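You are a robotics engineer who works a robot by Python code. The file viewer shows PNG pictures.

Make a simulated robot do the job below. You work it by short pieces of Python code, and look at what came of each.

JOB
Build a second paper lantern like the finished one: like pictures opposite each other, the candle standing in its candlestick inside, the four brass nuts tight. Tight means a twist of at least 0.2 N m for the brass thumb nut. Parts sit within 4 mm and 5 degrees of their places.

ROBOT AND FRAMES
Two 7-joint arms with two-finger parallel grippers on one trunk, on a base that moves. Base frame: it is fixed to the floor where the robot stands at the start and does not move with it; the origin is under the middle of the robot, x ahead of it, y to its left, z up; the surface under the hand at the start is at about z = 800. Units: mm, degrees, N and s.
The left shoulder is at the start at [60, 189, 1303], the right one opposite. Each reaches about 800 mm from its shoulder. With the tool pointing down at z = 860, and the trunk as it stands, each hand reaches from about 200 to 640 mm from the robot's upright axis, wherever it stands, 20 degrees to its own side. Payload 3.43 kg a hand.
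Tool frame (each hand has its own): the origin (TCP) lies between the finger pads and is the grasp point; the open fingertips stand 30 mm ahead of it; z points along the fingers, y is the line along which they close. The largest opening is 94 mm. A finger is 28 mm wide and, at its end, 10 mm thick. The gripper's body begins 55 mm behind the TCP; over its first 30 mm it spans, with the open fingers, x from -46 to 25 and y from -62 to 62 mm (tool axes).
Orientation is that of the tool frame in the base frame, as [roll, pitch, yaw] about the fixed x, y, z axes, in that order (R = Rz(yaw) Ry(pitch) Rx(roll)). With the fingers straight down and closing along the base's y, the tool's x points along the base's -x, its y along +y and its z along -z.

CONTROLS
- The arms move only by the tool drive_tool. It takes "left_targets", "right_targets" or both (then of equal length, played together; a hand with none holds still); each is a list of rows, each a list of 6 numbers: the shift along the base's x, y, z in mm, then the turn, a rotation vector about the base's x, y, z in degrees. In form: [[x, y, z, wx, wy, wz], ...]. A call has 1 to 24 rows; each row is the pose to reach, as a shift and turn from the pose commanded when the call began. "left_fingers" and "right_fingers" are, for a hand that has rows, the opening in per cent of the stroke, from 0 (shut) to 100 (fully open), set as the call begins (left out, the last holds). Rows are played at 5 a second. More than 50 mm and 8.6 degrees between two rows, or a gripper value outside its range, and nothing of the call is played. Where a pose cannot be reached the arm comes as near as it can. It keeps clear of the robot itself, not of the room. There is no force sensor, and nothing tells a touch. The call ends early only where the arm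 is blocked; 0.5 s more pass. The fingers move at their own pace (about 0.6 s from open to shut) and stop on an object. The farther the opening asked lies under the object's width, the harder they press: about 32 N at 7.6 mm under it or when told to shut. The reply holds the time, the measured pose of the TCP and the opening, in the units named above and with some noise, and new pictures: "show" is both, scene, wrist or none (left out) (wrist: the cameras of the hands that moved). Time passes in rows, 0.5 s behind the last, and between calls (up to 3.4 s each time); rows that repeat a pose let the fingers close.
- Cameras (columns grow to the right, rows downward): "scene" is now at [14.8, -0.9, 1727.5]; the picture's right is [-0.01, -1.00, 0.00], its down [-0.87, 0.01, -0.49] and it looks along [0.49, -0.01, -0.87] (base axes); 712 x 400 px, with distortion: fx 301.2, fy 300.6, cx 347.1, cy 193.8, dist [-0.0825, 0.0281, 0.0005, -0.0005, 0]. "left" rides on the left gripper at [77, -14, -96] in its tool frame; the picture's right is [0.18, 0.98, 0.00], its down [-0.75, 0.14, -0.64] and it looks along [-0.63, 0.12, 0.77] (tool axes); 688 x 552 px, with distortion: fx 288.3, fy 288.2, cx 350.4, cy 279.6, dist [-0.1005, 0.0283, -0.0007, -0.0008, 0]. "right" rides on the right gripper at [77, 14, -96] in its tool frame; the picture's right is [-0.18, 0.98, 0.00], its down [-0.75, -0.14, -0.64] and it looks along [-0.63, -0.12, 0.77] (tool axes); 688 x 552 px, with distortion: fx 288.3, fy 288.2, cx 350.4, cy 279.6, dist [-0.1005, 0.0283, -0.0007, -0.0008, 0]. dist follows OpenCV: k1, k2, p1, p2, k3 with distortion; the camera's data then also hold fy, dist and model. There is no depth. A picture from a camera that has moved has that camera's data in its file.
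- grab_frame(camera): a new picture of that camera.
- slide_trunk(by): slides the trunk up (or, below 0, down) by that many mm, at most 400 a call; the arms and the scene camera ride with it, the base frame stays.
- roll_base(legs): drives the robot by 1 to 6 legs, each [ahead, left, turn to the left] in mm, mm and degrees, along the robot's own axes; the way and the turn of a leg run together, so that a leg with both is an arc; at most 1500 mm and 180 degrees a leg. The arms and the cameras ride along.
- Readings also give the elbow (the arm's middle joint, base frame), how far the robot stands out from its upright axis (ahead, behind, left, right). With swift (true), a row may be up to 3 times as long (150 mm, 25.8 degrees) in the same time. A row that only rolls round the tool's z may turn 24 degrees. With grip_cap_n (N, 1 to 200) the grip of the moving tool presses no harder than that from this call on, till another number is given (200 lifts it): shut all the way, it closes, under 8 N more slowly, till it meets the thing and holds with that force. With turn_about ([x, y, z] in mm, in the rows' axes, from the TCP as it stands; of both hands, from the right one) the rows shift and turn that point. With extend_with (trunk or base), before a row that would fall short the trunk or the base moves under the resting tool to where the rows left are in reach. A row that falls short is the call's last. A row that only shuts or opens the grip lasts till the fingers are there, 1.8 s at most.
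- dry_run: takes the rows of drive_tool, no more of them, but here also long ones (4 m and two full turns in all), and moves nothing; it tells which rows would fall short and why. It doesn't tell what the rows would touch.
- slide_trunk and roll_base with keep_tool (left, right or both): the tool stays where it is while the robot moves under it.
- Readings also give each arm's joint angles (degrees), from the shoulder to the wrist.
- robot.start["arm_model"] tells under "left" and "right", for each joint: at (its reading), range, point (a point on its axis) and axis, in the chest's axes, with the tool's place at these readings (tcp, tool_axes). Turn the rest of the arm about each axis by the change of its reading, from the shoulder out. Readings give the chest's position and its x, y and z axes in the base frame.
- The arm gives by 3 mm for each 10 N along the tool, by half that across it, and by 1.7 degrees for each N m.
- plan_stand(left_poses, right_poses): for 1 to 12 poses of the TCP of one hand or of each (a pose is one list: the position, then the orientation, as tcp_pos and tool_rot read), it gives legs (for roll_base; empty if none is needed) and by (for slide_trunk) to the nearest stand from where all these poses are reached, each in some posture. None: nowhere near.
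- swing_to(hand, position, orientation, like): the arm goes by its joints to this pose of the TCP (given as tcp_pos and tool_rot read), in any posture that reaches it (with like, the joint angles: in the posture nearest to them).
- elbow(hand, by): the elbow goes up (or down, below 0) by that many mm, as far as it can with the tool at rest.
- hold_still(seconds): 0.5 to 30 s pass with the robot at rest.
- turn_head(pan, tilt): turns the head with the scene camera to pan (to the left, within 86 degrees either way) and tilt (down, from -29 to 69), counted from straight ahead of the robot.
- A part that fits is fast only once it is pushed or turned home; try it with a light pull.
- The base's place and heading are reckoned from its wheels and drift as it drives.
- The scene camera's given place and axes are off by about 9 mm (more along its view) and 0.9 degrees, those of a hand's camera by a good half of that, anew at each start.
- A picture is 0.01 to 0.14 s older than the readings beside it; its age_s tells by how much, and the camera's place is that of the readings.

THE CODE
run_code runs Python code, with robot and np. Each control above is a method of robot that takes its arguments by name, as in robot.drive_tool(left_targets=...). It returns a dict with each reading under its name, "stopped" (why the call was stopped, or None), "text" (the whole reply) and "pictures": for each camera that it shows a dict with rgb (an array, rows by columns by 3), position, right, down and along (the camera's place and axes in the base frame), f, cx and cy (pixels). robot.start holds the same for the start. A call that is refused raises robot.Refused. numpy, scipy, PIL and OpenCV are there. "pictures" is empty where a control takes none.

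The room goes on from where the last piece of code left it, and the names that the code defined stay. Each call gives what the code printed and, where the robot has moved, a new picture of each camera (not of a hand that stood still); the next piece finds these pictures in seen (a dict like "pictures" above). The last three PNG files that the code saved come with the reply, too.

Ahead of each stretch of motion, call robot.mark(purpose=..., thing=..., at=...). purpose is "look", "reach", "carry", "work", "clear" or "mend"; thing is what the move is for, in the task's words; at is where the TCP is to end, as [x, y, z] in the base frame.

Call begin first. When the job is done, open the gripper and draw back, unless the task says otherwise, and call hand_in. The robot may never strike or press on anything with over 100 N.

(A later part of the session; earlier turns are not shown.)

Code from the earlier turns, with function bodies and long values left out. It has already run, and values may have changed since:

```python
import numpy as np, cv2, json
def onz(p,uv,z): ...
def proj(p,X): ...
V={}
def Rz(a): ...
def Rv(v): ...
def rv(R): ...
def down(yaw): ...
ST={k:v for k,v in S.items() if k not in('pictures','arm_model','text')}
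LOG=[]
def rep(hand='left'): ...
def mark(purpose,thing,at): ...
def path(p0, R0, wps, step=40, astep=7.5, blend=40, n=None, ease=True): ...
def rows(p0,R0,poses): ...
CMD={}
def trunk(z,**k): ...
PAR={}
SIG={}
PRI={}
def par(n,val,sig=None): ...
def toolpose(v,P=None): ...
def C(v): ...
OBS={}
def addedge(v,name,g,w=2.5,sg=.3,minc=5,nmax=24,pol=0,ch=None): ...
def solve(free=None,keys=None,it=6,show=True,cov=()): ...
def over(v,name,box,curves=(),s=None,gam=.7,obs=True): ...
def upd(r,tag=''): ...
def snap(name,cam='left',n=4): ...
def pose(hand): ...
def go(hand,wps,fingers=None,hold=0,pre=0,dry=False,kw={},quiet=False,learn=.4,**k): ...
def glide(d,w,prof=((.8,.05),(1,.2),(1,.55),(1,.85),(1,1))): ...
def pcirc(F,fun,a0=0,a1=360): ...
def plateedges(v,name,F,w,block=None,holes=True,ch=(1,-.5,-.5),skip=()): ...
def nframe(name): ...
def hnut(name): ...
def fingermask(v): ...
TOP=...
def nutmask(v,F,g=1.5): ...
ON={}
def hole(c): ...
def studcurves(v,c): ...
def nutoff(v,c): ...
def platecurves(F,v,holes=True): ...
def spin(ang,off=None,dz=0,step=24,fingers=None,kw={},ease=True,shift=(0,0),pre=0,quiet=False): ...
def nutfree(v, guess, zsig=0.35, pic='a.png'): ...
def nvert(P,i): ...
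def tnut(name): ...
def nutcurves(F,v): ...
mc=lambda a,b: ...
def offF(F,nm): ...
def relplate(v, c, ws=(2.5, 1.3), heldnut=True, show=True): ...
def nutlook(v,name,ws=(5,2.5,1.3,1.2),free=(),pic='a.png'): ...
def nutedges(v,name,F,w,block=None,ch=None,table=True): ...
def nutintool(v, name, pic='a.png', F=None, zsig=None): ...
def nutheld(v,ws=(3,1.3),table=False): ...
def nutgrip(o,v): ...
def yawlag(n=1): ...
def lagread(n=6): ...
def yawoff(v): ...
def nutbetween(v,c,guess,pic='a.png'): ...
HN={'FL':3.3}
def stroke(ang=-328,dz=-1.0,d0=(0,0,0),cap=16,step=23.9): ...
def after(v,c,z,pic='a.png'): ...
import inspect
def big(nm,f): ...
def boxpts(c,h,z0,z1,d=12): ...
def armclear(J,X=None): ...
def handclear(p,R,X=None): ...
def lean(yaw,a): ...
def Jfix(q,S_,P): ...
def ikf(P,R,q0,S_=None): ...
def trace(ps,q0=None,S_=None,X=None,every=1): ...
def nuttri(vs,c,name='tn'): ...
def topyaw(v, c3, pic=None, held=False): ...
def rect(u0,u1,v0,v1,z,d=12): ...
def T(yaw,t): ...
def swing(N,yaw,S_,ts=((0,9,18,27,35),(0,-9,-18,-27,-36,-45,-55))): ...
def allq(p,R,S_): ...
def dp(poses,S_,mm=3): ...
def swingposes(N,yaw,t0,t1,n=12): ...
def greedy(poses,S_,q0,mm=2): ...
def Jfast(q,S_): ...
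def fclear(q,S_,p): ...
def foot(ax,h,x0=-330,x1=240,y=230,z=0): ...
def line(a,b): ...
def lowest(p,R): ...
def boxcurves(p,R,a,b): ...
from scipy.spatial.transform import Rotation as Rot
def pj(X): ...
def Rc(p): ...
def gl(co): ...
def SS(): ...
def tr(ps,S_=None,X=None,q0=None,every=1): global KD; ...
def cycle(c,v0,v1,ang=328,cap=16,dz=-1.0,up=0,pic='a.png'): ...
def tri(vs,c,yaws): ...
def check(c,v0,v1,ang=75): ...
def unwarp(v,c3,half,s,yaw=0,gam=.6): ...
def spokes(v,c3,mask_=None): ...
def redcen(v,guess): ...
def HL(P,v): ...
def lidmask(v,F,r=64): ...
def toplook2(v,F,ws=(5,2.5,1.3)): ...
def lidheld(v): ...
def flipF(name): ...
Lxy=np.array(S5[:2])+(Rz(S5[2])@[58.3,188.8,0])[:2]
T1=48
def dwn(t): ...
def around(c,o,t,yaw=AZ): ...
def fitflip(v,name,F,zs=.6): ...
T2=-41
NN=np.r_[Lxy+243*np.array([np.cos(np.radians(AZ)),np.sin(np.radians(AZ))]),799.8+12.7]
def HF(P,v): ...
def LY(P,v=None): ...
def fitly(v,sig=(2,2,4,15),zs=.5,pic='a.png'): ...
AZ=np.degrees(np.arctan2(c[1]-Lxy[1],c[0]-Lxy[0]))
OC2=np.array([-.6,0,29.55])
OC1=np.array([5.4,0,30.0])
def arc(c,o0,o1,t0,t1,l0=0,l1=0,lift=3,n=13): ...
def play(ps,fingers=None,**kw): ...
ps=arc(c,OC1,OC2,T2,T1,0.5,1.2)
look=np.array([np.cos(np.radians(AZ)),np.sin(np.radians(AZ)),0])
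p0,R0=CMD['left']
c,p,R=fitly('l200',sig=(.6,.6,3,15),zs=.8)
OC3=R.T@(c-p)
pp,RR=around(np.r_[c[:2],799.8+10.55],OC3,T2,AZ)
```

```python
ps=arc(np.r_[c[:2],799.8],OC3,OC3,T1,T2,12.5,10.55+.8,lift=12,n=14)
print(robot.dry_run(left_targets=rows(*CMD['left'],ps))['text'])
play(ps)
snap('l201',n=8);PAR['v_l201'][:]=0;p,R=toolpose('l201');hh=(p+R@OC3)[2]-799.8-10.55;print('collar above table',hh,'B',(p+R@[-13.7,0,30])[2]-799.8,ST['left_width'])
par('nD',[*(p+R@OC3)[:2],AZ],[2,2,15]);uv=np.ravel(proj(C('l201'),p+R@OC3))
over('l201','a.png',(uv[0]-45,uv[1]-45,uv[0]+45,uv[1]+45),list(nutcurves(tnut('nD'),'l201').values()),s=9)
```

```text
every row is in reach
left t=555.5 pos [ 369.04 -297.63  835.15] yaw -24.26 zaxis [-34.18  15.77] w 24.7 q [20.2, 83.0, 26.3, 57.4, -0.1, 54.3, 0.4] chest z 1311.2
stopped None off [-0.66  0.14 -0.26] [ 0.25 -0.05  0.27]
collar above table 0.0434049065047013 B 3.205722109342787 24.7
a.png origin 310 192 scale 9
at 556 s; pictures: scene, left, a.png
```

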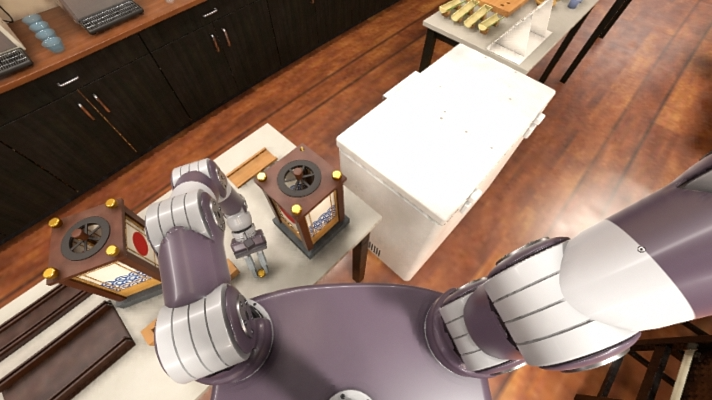

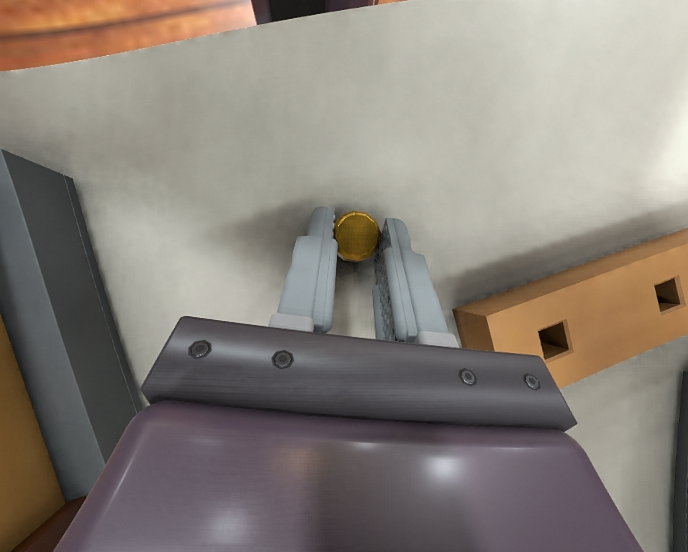

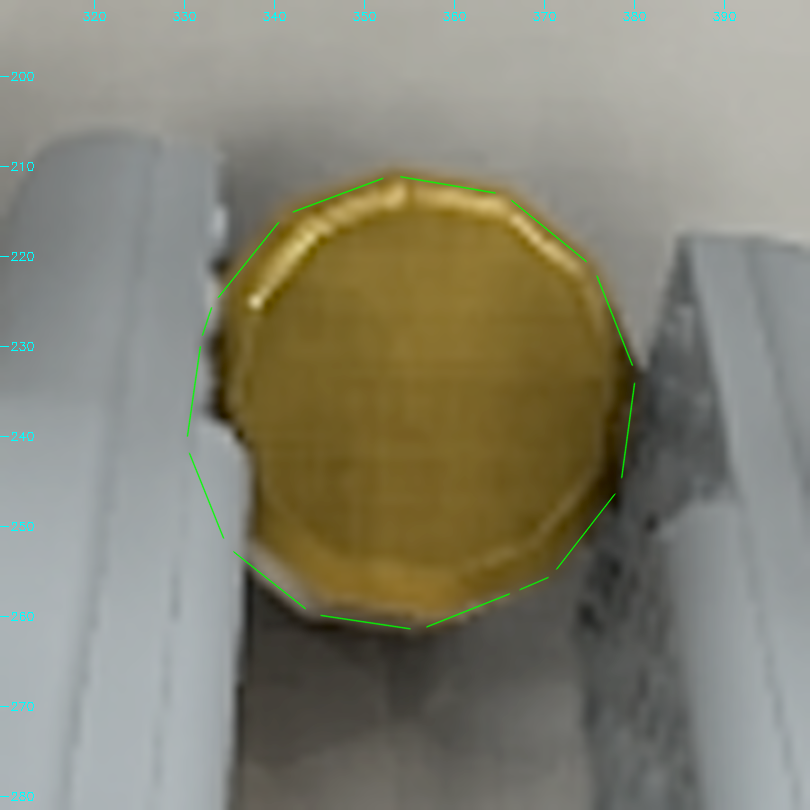

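```python
c=p+R@OC3;c[2]=799.8+10.55;OCv=np.array([0,0,34.5-10.55])
ps=[CMD['left']]+arc(c,OC3,OCv,T2,0,0.5,0.3,lift=2,n=7)
play(ps,fingers=44)
snap('l202',n=8);o,Rg=nutintool('l202','nD')
S_=SS();PH=np.r_[PAR['sFR']-[1.8,-.2],1089+27+34]
for cz in(1311,1340,1370):
    Q,m=allq(PH,down(110),S_[:3]+(cz,));print(cz,len(Q),np.round(Q[m.argmax()]) if len(Q) else None)
```

```text
left t=557.8 pos [ 352.22 -289.01  834.72] yaw -24.57 zaxis [-0.14  0.16] w 41.2 q [20.3, 57.8, 51.3, 85.2, 0.3, -14.1, -0.2] chest z 1311.5
stopped None off [0.83 0.6  0.12] [0.16 0.13 0.18]
l202 nD [ 352.1  -289.15  -25.66] nd [12.82 13.23  2.25] tool [ 352.74 -289.55  834.48] read z 834.72 in tool [ 0.64  0.05 34.69] flat off -1.1
a.png origin 315 201 scale 9
1311 2 [ -8.  49.   3.  74.  -0.  54. 162.]
1340 7 [ -8.  55.  -3.  78.  -0.  50. 162.]
1370 9 [ -8.  56.   3.  74.  -0.  47. 162.]
at 558 s; pictures: scene, left, a.png
```

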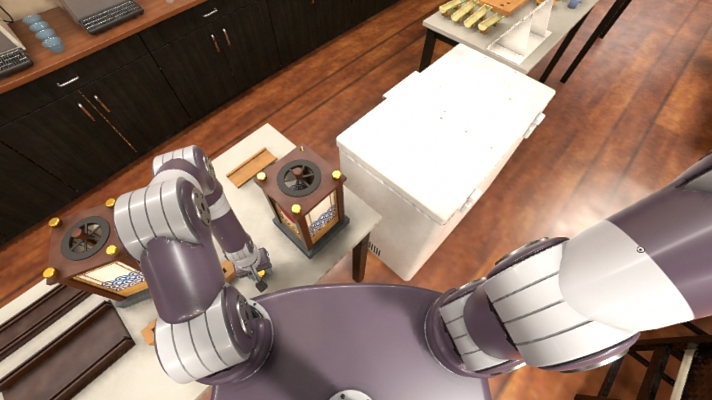

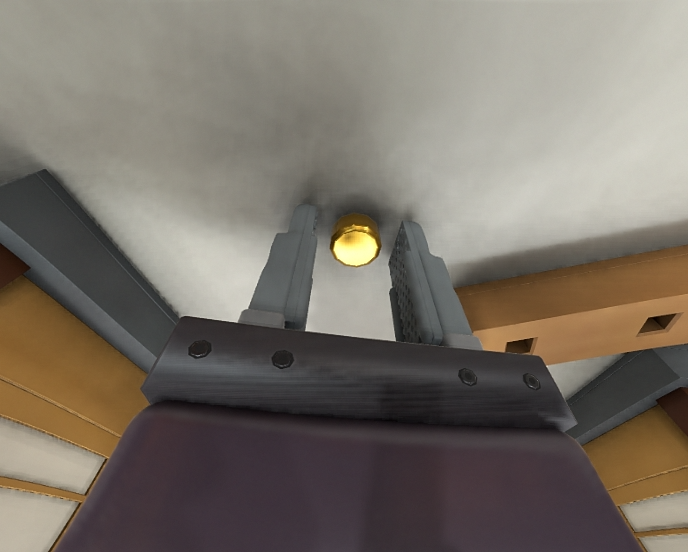

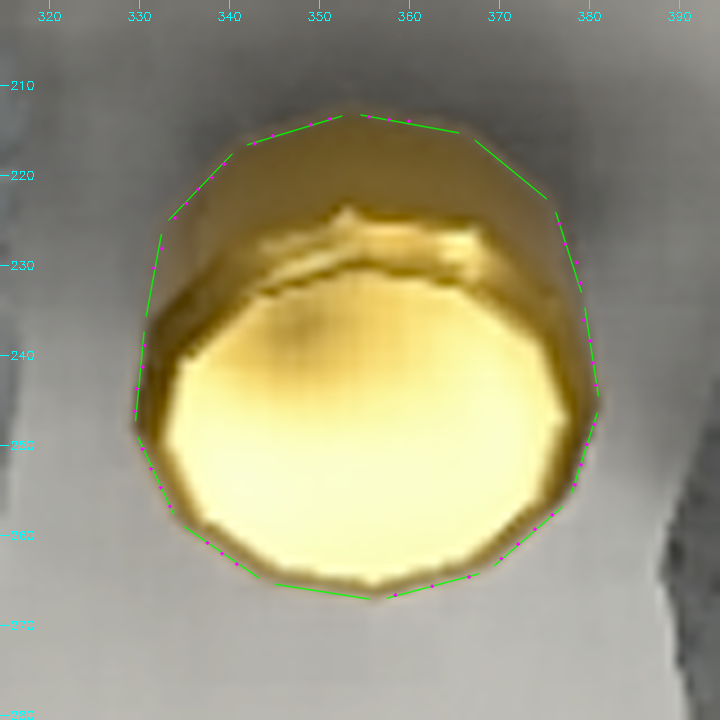

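```python
nutgrip(o,'l203')
mark('carry','brass thumb nut',np.r_[PAR['sFR'],1079+4.3+34.5])
trunk(ST['chest position'][2]+60)
p0,R0=CMD['left']
wps=[([375,-310,1060],down(12)),([415,-385,1165],down(50)),([437,-530,1163],down(92)),(PH,down(110.5))]
ps=path(p0,R0,wps,step=44,astep=8.3,blend=50);print(len(ps));tr(ps,every=2);go('left',wps,step=44,astep=8.3,blend=50,dry=True)
```

```text
width 24.5
ihn [-0.23  0.15 34.69 -0.67 -0.    0.  ]
b.png origin 315 195 scale 9
left t=560.3 pos [ 351.4  -290.76  895.24] yaw -24.61 zaxis [ 0.07 -0.02] w 24.5 q [20.3, 57.2, 51.5, 85.7, 0.2, -14.5, -0.1] chest z 1369.1
18
0 [ 354. -293.  915.] [ 20.  54.  50.  89.   0. -13.   5.] arm 109 {'fing': 59, 'body': 71, 'back': 69, 'cam': 127} 
2 [ 365. -302.  988.] [ 19.  40.  46. 102.   0.  -8.  22.] arm 138 {'fing': 97, 'body': 64, 'back': 71, 'cam': 98} 
4 [ 376. -314. 1057.] [ 18.  28.  41. 109.  -0.   1.  40.] arm 178 {'fing': 81, 'body': 61, 'back': 82, 'cam': 84} 
6 [ 392. -343. 1106.] [ 14.  24.  33. 111.  -0.  11.  59.] arm 201 {'fing': 52, 'body': 74, 'back': 108, 'cam': 99} 
8 [ 409. -375. 1149.] [ 11.  24.  24. 111.  -0.  21.  79.] arm 230 {'fing': 36, 'body': 106, 'back': 141, 'cam': 133} 
10 [ 421. -423. 1164.] [  6.  29.  18. 105.  -0.  28. 100.] arm 237 {'fing': 36, 'body': 121, 'back': 151, 'cam': 143} 
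12 [ 429. -479. 1164.] [  1.  36.  14.  96.  -0.  34. 122.] arm 229 {'fing': 36, 'body': 109, 'back': 143, 'cam': 146} 
14 [ 436. -534. 1161.] [ -4.  47.   3.  89.  -0.  40. 142.] arm 226 {'fing': 27, 'body': 105, 'back': 140, 'cam': 153} 
16 [ 439. -580. 1152.] [ -7.  53.   5.  76.  -0.  46. 160.] arm 223 {'fing': 24, 'body': 98, 'back': 132, 'cam': 147} 
17 [ 439. -588. 1150.] [ -8.  56.   2.  75.  -0.  47. 163.] arm 222 {'fing': 22, 'body': 99, 'back': 132, 'cam': 148} 
every row is in reach 18
at 560 s; pictures: scene, right, left, b.png
```

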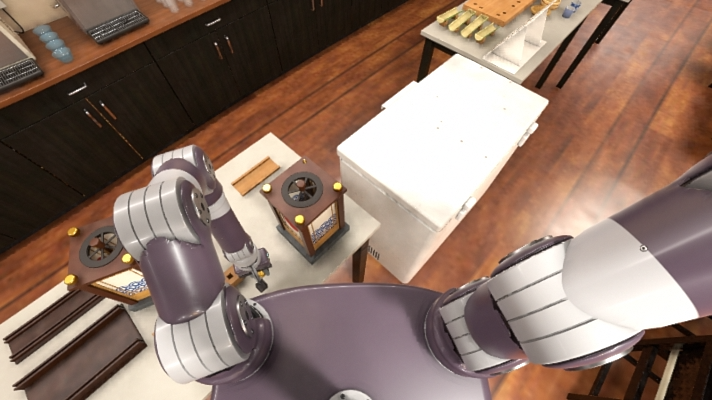

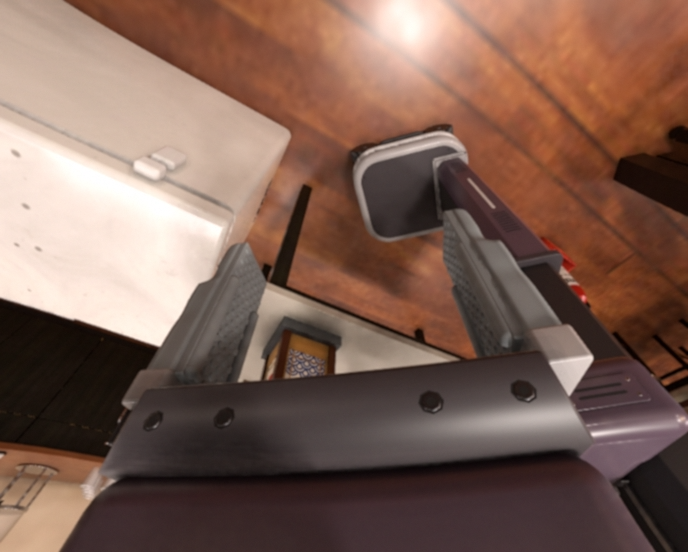

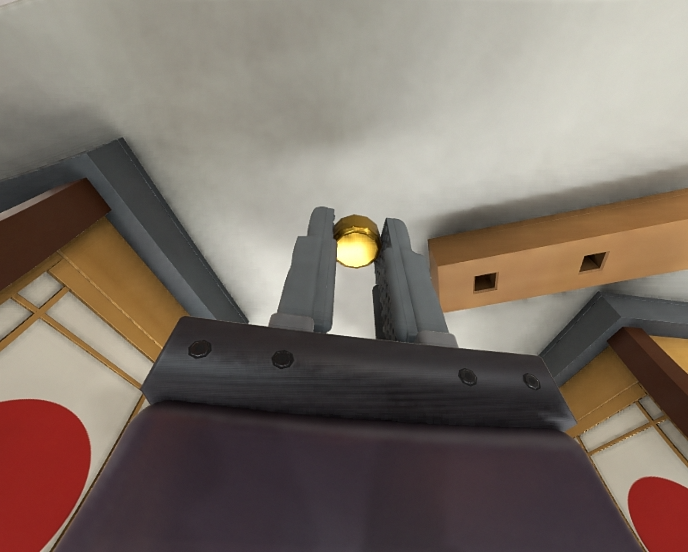

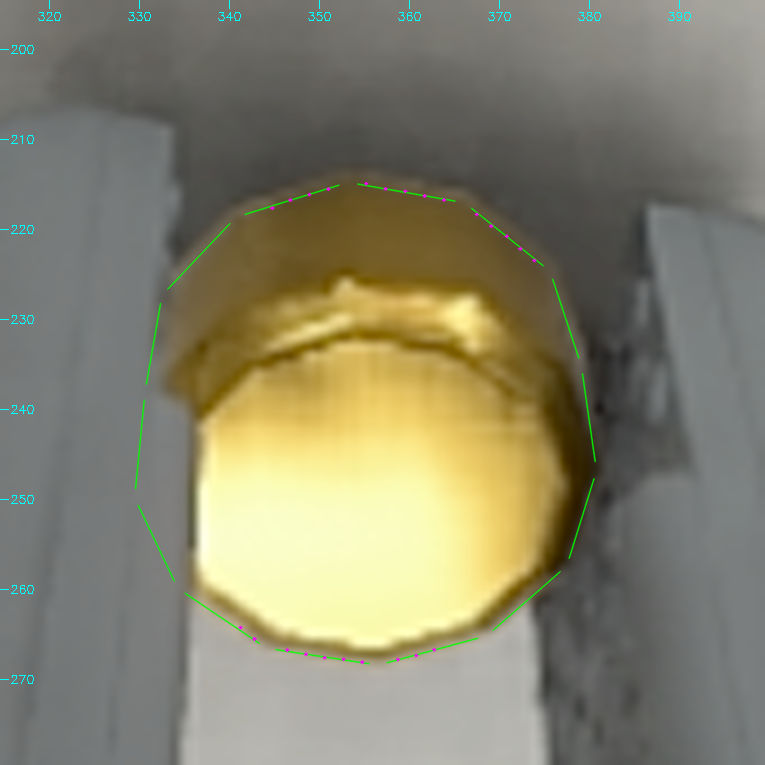

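```python
snap('l204',n=6);c2=nutheld('l204',ws=(2,1.3),table=True);IH0=PAR['ihn'].copy()
def LON(P,v=None): return np.array([371.5,-518.6,1083.7]),np.eye(3)
def toplook(v,ws=(5,2.5,1.3),heldnut=True,free=(),show=True):
    blk=fingermask(v) if heldnut else np.zeros(V[v]['rgb'].shape[:2],np.uint8)
    if heldnut: blk|=nutmask(v,hnut('ihn'))
    for w in ws:
        b=blk|lidmask(v,LON,61)
        for c,n in ON.items(): b|=nutmask(v,nframe(n))
        cs=plateedges(v,'top',TOP,w,block=b,holes=False,ch=None,skip=('cn','cf'))
        solve(free=lambda q:q=='v_'+v or q in free,keys=lambda k:k[0]==v and k[1][:4]=='top:',show=show and w==ws[-1])
    return cs
VSIG=(1.,1.,0.2,0.06,0.06,0.06)
go('left',wps,step=44,astep=8.3,blend=50)
snap('l205',n=8);cs=toplook('l205',ws=(7,4,2.5,1.3));c2=nutheld('l205',ws=(2,1.3));e=nutoff('l205','FR')
over('l205','a.png',(0,0,688,400),cs,s=2)
over('l205','b.png',(310,175,400,280),c2+list(studcurves('l205','FR').values()),s=8);print(np.ravel(proj(C('l205'),np.r_[PAR['sFR'],1088.85])))
```

```text
ihn [ 0.14  0.18 34.59 -0.69 -0.   -0.  ]
left t=565.0 pos [ 439.9  -586.42 1149.12] yaw 110.70 zaxis [0.26 0.1 ] w 24.5 q [-7.5, 52.3, 7.7, 73.8, -0.2, 46.1, 163.2] chest z 1370.0
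   off cmd [ 1.03  2.07 -0.88] [ 0.1  -0.26  0.2 ]
l205 25 mad 0.24 [ 1.66 -0.86 -0.   -0.    0.   -0.03] []
ihn [ 0.54  0.12 34.64 -0.64 -0.   -0.  ]
nut off stud [1.49 1.1 ] above plate 35.53 tilt [-0.3  -0.12]
a.png origin 0 0 scale 2
b.png origin 310 175 scale 8
[357.57 208.41]
at 565 s; pictures: scene, left, a.png, b.png
```

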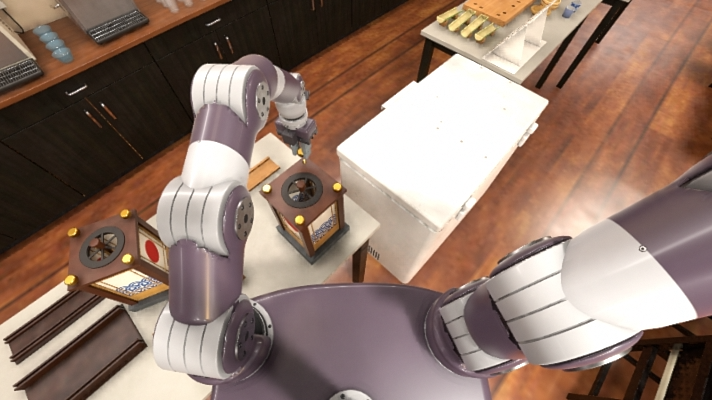

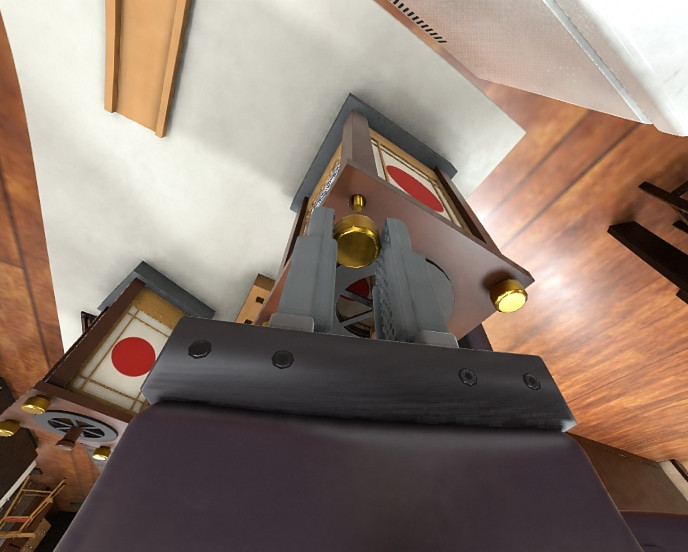

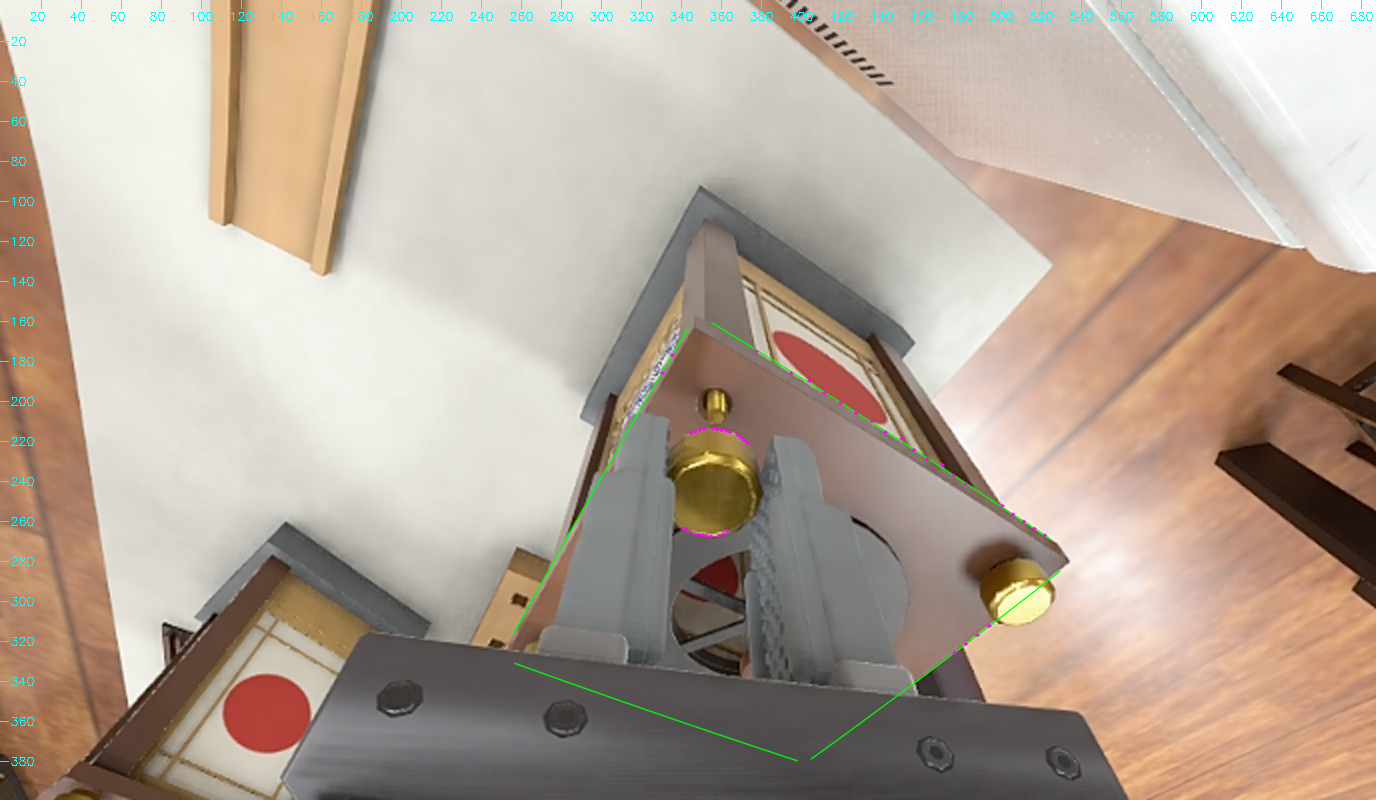

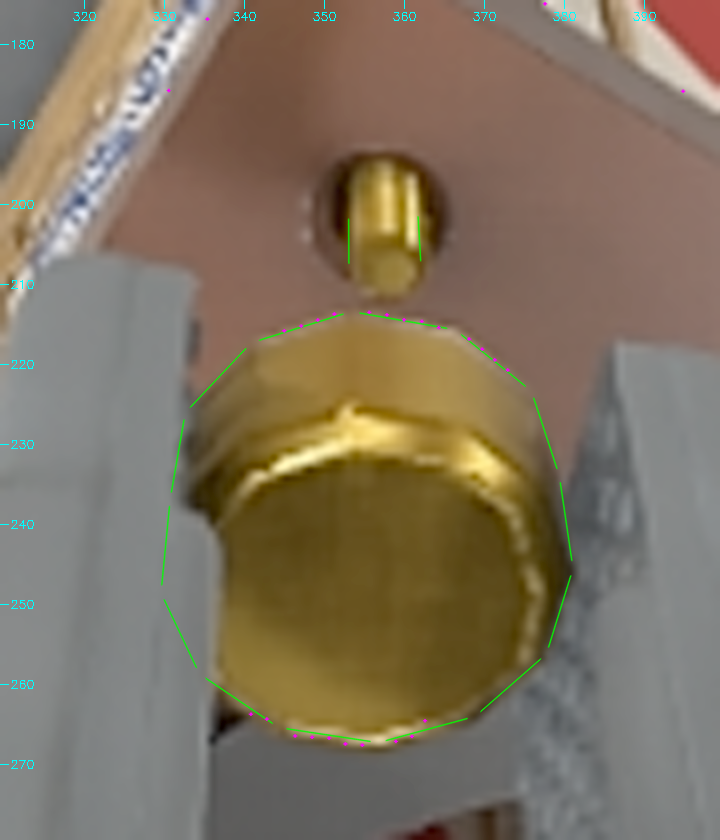

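```python
a=np.ravel(onz(C('l205'),[357.9,207.9],1088.85));print(a);PAR['sFR'][:]=a[:2];PRI['sFR'][:]=a[:2];e=nutoff('l205','FR')
glide(np.r_[-.65*e[:2],-(e[2]-14.2)],np.zeros(3))
snap('l206',n=8);cs=toplook('l206');c2=nutheld('l206',ws=(2,1.3));e=nutoff('l206','FR');print(pose('left')[0]-CMD['left'][0])
hc=pcirc(TOP,lambda P:(np.r_[hole('FR')[:2]-PAR['top'][:2],0],5.3),0,360)
over('l206','b.png',(310,185,400,280),c2+list(studcurves('l206','FR').values())+[hc],s=8)
```

```text
[ 440.69 -589.08 1088.85]
nut off stud [1.47 1.5 ] above plate 35.53 tilt [-0.3  -0.12]
l206 25 mad 0.21 [ 0.71  0.02 -0.06 -0.   -0.01 -0.03] []
ihn [ 0.48  0.27 34.65 -0.02 -0.   -0.  ]
nut off stud [-0.34  0.52] above plate 14.82 tilt [-0.29 -0.08]
[ 1.08  0.94 -0.43]
b.png origin 310 185 scale 8
at 566 s; pictures: scene, left, b.png
```

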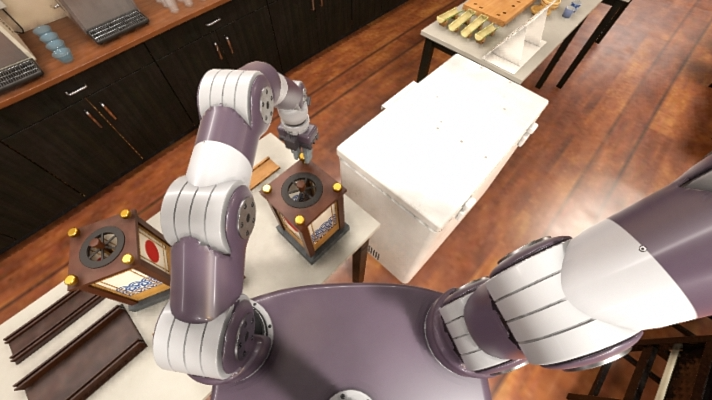

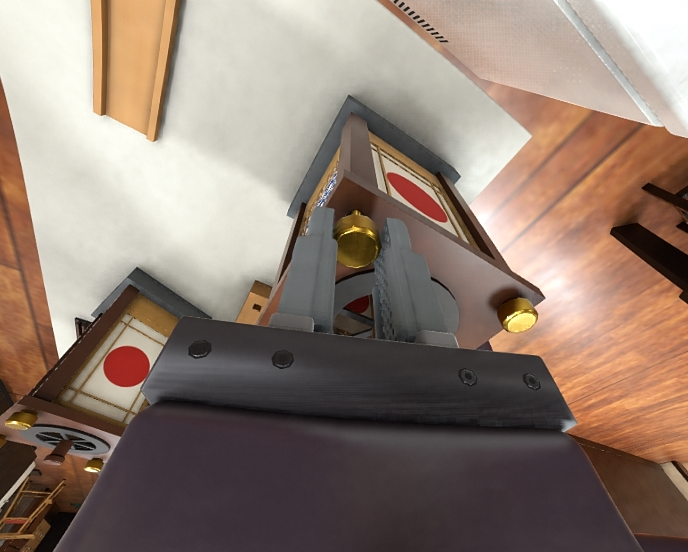

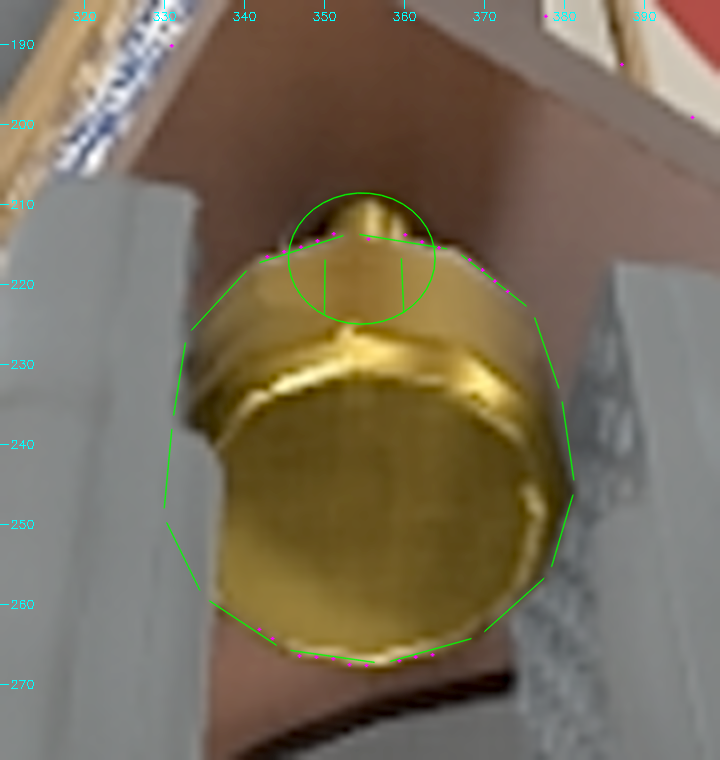

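```python
glide(np.array([0,-.4,-12.3]),np.zeros(3),prof=((1,.12),(1,.35),(1,.6),(1,.82),(1,1)))
snap('l207',n=8);cs=toplook('l207');c2=nutheld('l207',ws=(2,1.3));e=nutoff('l207','FR');print(pose('left')[0]-CMD['left'][0],ST['left_joint angles'])
over('l207','b.png',(310,185,400,280),c2,s=8)
```

```text
l207 16 mad 0.16 [-0.   -0.01 -0.    0.    0.01 -0.03] []
ihn [ 0.55  0.16 34.67 -0.5  -0.   -0.  ]
nut off stud [-1.56 -0.35] above plate 4.14 tilt [-0.18 -0.17]
[0.61 0.29 1.72] [-7.7, 56.0, 8.7, 71.7, -0.1, 43.5, 163.3]
b.png origin 310 185 scale 8
at 568 s; pictures: scene, left, b.png
```

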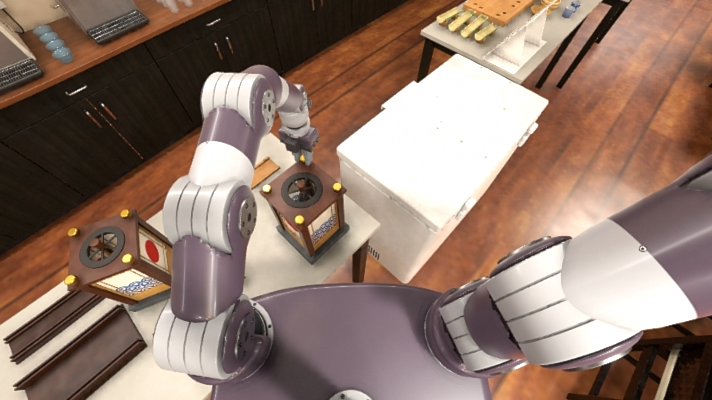

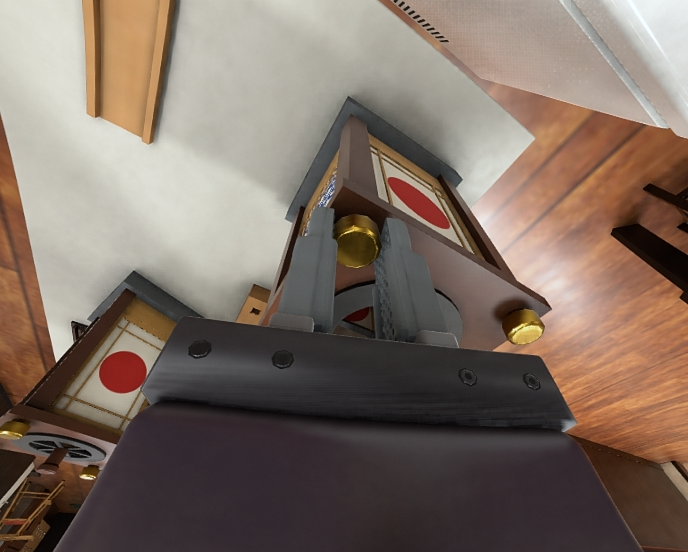

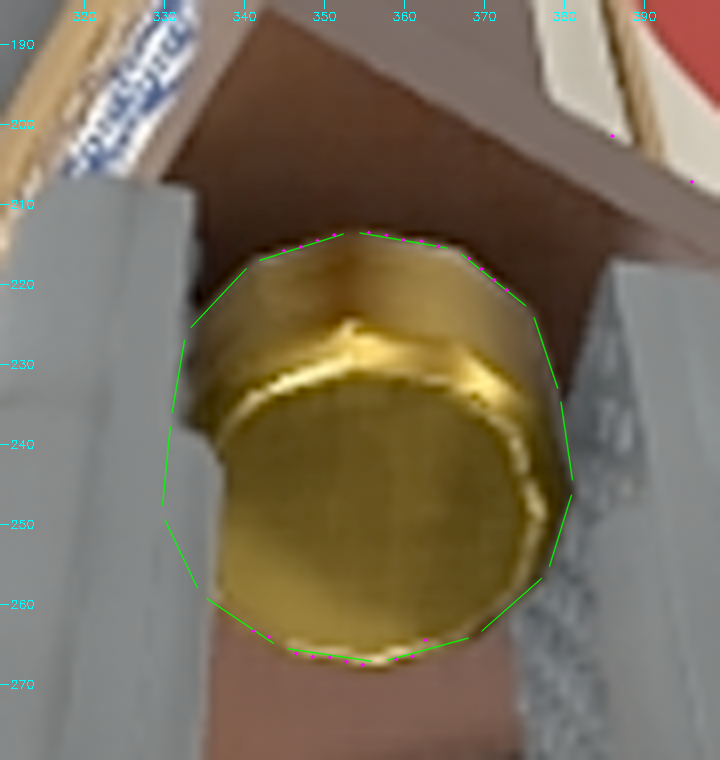

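```python
mark('work','brass thumb nut',np.r_[PAR['sFR'],1079+34.5])
spin(-328,dz=-0.5)
e=after('l208','FR',34.65,pic=None);topyaw('l208',hnut('ihn')(PAR,'l208')[0])
if 2.3<e[2]<4.4:
    HN['FR']=3.3;e=cycle('FR','l209','l210',up=1.0,cap=22);HN['FR']=2.35
```

```text
t 571.0 stopped None q7 -165.7 w 24.5 off cmd [0.7  1.6  0.77] [-0.16  0.15 -0.34]
ihn [ 0.59  0.18 34.65  0.13 -0.   -0.  ]
nut off stud [-0.47  3.61] above plate 2.74 tilt [-0.07  0.06]
lag [-0.34 -0.28] tool [ 439.82 -584.93 1116.35] [ 0.98  1.97 -0.01]
l208 top yaw 22.8 best [23.   10.2  -0.62  0.25] contrast 0.037
l209 nut [ 439.65 -589.46 1082.38  111.3 ] in tool [ 1.18  1.54 33.56] flat off 0.7
l209 top yaw 21.5 best [21.    9.95  0.25  0.  ] contrast 0.025
in tool [ 1.11  1.55 33.68] -> yaw if no slip 23.5
t 578.7 stopped None q7 -164.8 w 24.8 off cmd [0.03 1.46 0.28] [ 0.12  0.02 -0.23]
ihn [ 1.44 -0.07 33.7   2.53  0.    0.  ]
nut off stud [0.48 0.18] above plate 3.05 tilt [-0.14 -0.17]
lag [-0.22 -0.23] tool [ 439.91 -588.18 1115.71] [ 2.31  0.49 -0.03]
a.png origin 315 195 scale 8
l210 top yaw 24.0 best [24.   10.2  -0.62  0.  ] contrast 0.029
at 579 s; pictures: scene, left, a.png
```

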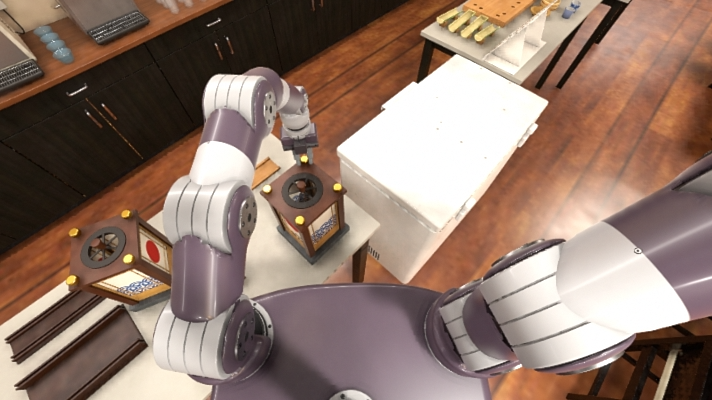

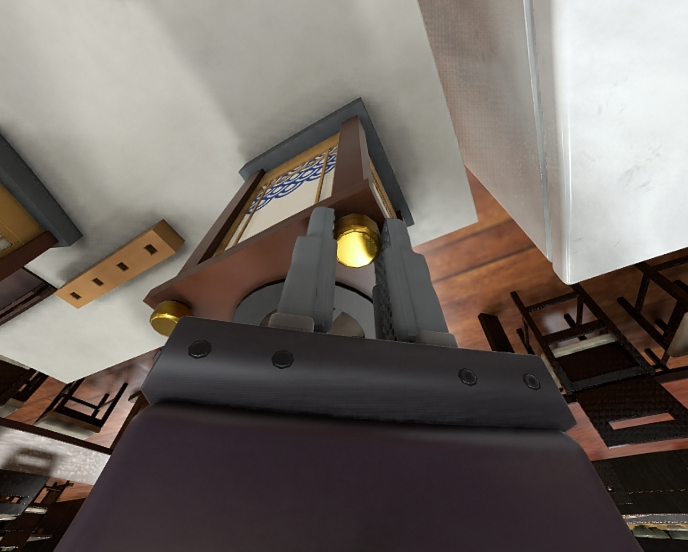

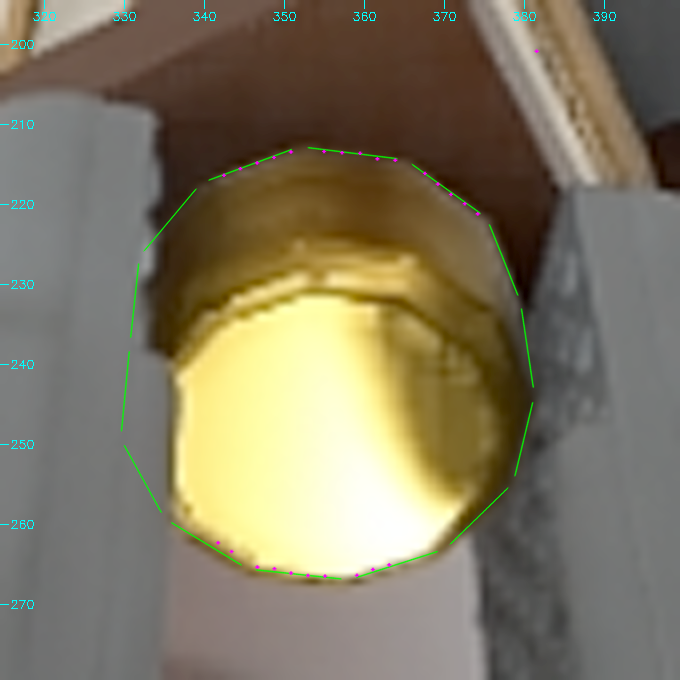

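```python
e=cycle('FR','l211','l212',cap=22,pic=None);HN['FR']=1.4
e=cycle('FR','l213','l214',cap=22);HN['FR']=.5
```

```text
l211 nut [ 438.25 -590.01 1082.44  109.21] in tool [ 1.49  0.36 34.17] flat off -1.4
l211 top yaw 24.9 best [23.    9.95  0.25  0.12] contrast 0.042
in tool [ 0.81  0.49 35.3 ] -> yaw if no slip 26.9
t 586.6 stopped None q7 -165.3 w 25.0 off cmd [-0.06  1.59 -0.43] [ 0.23  0.26 -0.41]
ihn [ 0.3   0.35 35.28  3.3  -0.   -0.  ]
nut off stud [-0.8   1.16] above plate -0.44 tilt [ 0.11 -0.33]
lag [-0.45 -0.43] tool [ 439.94 -587.66 1113.81] [ 2.21  0.97 -0.03]
l212 top yaw 26.7 best [26.   10.2  -0.75  0.12] contrast 0.021
l213 nut [ 439.1  -589.58 1080.07  116.  ] in tool [ 1.59  0.23 33.03] flat off 5.6
l213 top yaw 27.4 best [26.    9.95  0.25  0.  ] contrast 0.047
in tool [ 1.76  0.2  32.74] -> yaw if no slip 29.4
t 594.4 stopped None q7 -164.9 w 25.1 off cmd [ 1.09  1.42 -0.6 ] [ 0.17 -0.1  -0.38]
ihn [ 0.66  0.03 34.52  5.56  0.    0.  ]
nut off stud [0.58 0.64] above plate 1.17 tilt [-0.25 -0.24]
lag [-0.4  -0.42] tool [ 440.62 -588.16 1114.65] [ 1.29  1.11 -0.01]
a.png origin 315 195 scale 8
l214 top yaw 0.4 best [28.   10.2  -0.62  0.12] contrast 0.036
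at 594 s; pictures: scene, a.png
```

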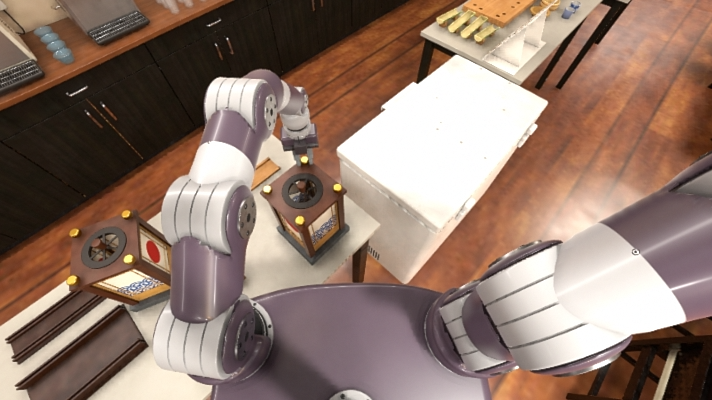

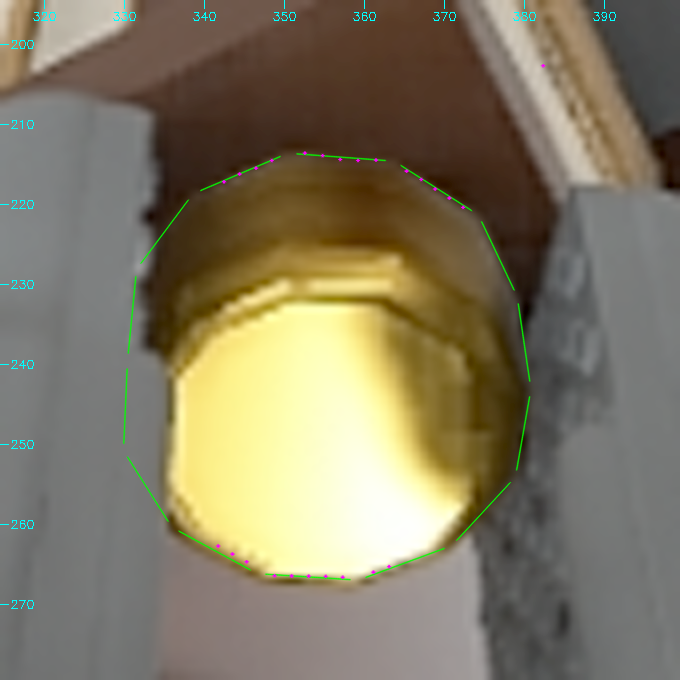

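```python
e=cycle('FR','l215','l216',ang=285,cap=200,dz=-.5,pic=None);HN['FR']=0.
check('FR','l217','l218',ang=47)
```

```text
l215 nut [ 439.99 -590.07 1079.54   63.39] in tool [ 0.68  1.97 35.5 ] flat off -4.1
l215 top yaw 28.9 best [28.   10.2  -0.12  0.5 ] contrast 0.037
in tool [ 0.63  1.98 35.58] -> yaw if no slip 13.9
t 601.6 stopped None q7 -164.7 w 24.6 off cmd [0.38 3.16 0.93] [ 0.02 -0.13 -0.24]
ihn [ 1.19  0.08 35.59 -3.5  -0.    0.  ]
nut off stud [0.06 0.56] above plate 1.2 tilt [-0.25 -0.12]
lag [-0.29 -0.29] tool [ 439.7  -587.81 1115.75] [ 2.41 -0.81 -0.04]
l216 top yaw 20.5 best [20.    9.95 -0.62  0.  ] contrast 0.023
l217 nut [ 440.59 -589.46 1079.28 -159.88] in tool [ 0.97 -0.63 35.75] flat off 10.6
l217 top yaw 19.0 best [20.   10.2  -0.62  0.75] contrast 0.042
in tool [ 0.78 -0.6  36.07] -> yaw if no slip 2.0
t 604.8 stopped None q7 -164.3 w 24.8 off cmd [1.02 2.36 0.22] [ 0.25 -0.14 -0.11]
ihn [ 0.17  0.11 36.06 -3.92 -0.   -0.  ]
nut off stud [-0.88  0.61] above plate 0.01 tilt [-0.31 -0.38]
lag [-0.14 -0.11] tool [ 439.55 -588.52 1115.04] [ 1.27 -0.6  -0.02]
a.png origin 315 195 scale 8
l218 top yaw 18.4 best [18.   10.2  -0.75  0.  ] contrast 0.038
turned (mod 30) 0.6
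at 605 s; pictures: scene, a.png
```

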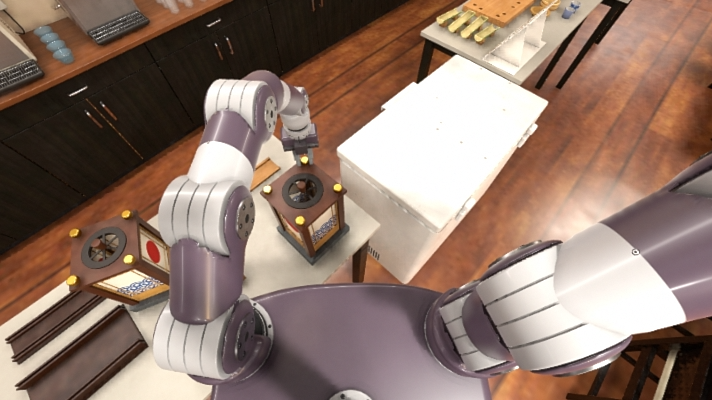

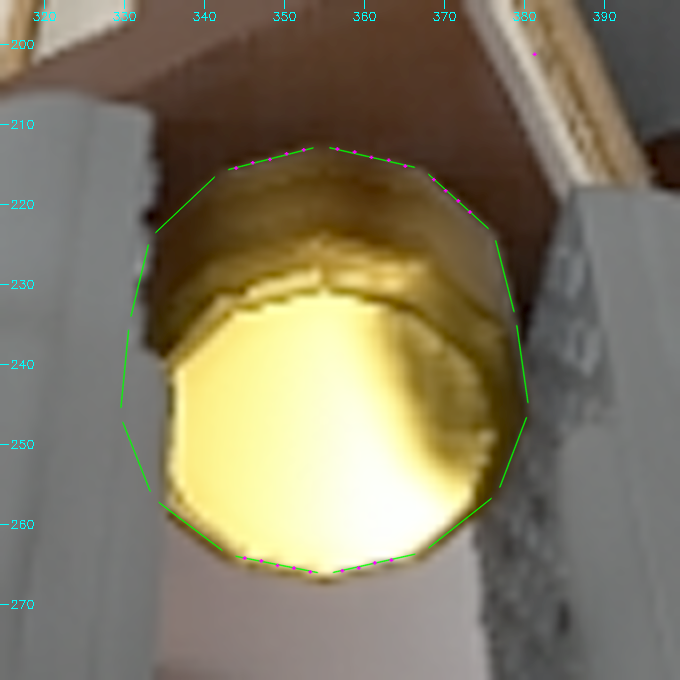

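```python
spin(75,fingers=40,pre=1,dz=-2.4,quiet=True)
o,Rg=nutbetween('l219','FR',[0,0,33.5],pic=None);y0=topyaw('l219',PAR['fn'][:3])[0];print(pose('left')[0])
stroke(-75,0,(0,0,0),200,step=20);e=after('l220','FR',float(toolpose('l219')[0][2]-1079),'a.png');y1=topyaw('l220',hnut('ihn')(PAR,'l220')[0])[0];print('turned (mod 30)',round((y0-y1+5)%30-5,1))
```

```text
l219 nut [ 437.32 -588.26 1078.96 -130.86] in tool [ 2.51 -0.56 32.33] flat off 11.7
l219 top yaw 18.0 best [19.    9.95  0.    0.  ] contrast 0.027
[ 436.56 -590.25 1112.18]
t 608.7 stopped None q7 -164.7 w 24.8 off cmd [1.95 0.98 0.18] [ 0.19 -0.09 -0.4 ]
ihn [ 0.28  0.02 32.29 -4.12  0.    0.  ]
nut off stud [ 0.05 -0.85] above plate 1.32 tilt [-0.21 -0.24]
lag [-0.43 -0.4 ] tool [ 440.42 -589.88 1112.58] [ 1.23 -0.13 -0.02]
a.png origin 315 195 scale 8
l220 top yaw 18.9 best [19.    9.95 -0.62 -0.12] contrast 0.032
turned (mod 30) -1.0
at 609 s; pictures: scene, a.png
```

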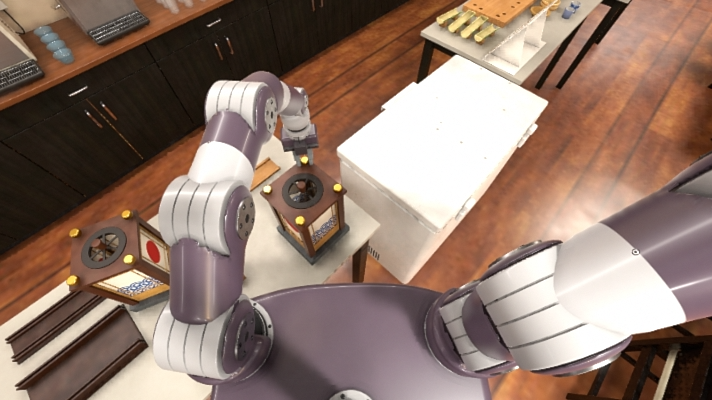

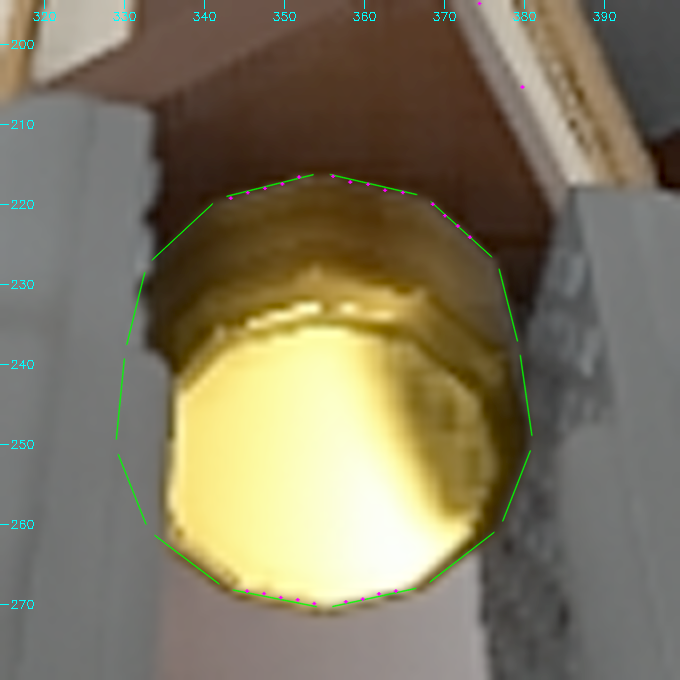

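```python
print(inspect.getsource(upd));print(type(LOG),len(LOG),type(LOG[-1]),len(LOG[-1]))
rowsL=[]
for it in LOG:
    d=[x for x in (it if isinstance(it,(tuple,list)) else [it]) if isinstance(x,dict)][0];tag=[x for x in it if isinstance(x,str)] if isinstance(it,(tuple,list)) else ''
    if d['time_s']>330 and d['left_joint angles'][6]<-160 and d['left_width']<27:
        Rr=Rot.from_euler('xyz',d['left_tool_rot'],degrees=True).as_matrix();q=d['left_joint angles']
        print(d['time_s'],tag,'yaw',round(float(np.degrees(np.arctan2(-Rr[1,0],-Rr[0,0]))),2),'q1',q[0],'q5',q[4],'q7',q[6],'sum',round(q[0]+q[6]+q[4]*np.cos(np.radians(q[5])),2),'w',d['left_width'])
```

```text
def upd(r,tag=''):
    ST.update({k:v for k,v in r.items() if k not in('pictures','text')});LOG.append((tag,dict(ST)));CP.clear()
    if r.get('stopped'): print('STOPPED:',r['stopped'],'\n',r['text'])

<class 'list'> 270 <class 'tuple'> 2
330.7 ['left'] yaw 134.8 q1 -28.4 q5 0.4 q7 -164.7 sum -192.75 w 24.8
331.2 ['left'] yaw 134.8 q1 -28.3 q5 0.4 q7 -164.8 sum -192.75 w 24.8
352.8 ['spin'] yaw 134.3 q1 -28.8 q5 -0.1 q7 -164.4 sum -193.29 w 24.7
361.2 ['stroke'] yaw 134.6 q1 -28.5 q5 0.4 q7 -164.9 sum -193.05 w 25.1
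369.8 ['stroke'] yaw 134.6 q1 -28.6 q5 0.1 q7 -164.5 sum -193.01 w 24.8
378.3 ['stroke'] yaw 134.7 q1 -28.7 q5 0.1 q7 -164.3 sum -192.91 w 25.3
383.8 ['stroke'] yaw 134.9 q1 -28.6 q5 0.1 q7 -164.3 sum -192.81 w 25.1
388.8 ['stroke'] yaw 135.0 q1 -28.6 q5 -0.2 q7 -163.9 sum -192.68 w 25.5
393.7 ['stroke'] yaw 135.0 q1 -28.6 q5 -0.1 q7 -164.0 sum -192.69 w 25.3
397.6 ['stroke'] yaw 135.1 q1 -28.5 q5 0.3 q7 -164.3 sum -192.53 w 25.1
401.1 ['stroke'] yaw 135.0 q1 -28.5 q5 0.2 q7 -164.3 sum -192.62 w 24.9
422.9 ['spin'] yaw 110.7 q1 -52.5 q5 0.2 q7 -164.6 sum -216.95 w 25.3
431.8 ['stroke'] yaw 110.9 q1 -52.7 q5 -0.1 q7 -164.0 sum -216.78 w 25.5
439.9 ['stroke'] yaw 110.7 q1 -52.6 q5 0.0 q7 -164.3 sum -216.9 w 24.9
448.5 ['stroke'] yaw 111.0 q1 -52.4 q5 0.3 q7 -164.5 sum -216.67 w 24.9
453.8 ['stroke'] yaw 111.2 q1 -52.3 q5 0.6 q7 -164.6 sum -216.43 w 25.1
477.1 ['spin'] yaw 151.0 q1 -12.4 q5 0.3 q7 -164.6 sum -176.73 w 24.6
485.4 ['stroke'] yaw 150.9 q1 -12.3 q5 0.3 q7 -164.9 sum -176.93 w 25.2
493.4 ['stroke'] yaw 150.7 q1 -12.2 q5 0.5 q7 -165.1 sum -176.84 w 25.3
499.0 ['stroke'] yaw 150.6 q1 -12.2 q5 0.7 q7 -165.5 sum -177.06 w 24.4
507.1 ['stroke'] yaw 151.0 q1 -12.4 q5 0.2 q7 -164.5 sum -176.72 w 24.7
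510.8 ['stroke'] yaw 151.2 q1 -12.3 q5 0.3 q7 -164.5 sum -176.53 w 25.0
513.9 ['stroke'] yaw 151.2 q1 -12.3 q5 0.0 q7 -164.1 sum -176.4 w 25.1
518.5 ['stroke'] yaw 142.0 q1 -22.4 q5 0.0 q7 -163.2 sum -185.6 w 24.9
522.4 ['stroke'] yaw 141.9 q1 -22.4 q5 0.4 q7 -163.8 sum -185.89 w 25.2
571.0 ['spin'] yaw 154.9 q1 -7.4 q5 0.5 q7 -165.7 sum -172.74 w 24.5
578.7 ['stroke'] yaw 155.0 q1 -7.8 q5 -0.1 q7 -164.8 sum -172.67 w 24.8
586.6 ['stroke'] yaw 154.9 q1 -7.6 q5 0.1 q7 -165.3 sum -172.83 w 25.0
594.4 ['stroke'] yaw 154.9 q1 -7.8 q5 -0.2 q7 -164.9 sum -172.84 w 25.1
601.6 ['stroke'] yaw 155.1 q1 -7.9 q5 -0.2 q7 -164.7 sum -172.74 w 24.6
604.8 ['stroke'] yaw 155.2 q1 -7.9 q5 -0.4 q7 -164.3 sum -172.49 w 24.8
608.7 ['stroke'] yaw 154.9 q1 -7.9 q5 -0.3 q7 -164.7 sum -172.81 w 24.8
at 609 s; pictures: none, as the robot has not moved
```

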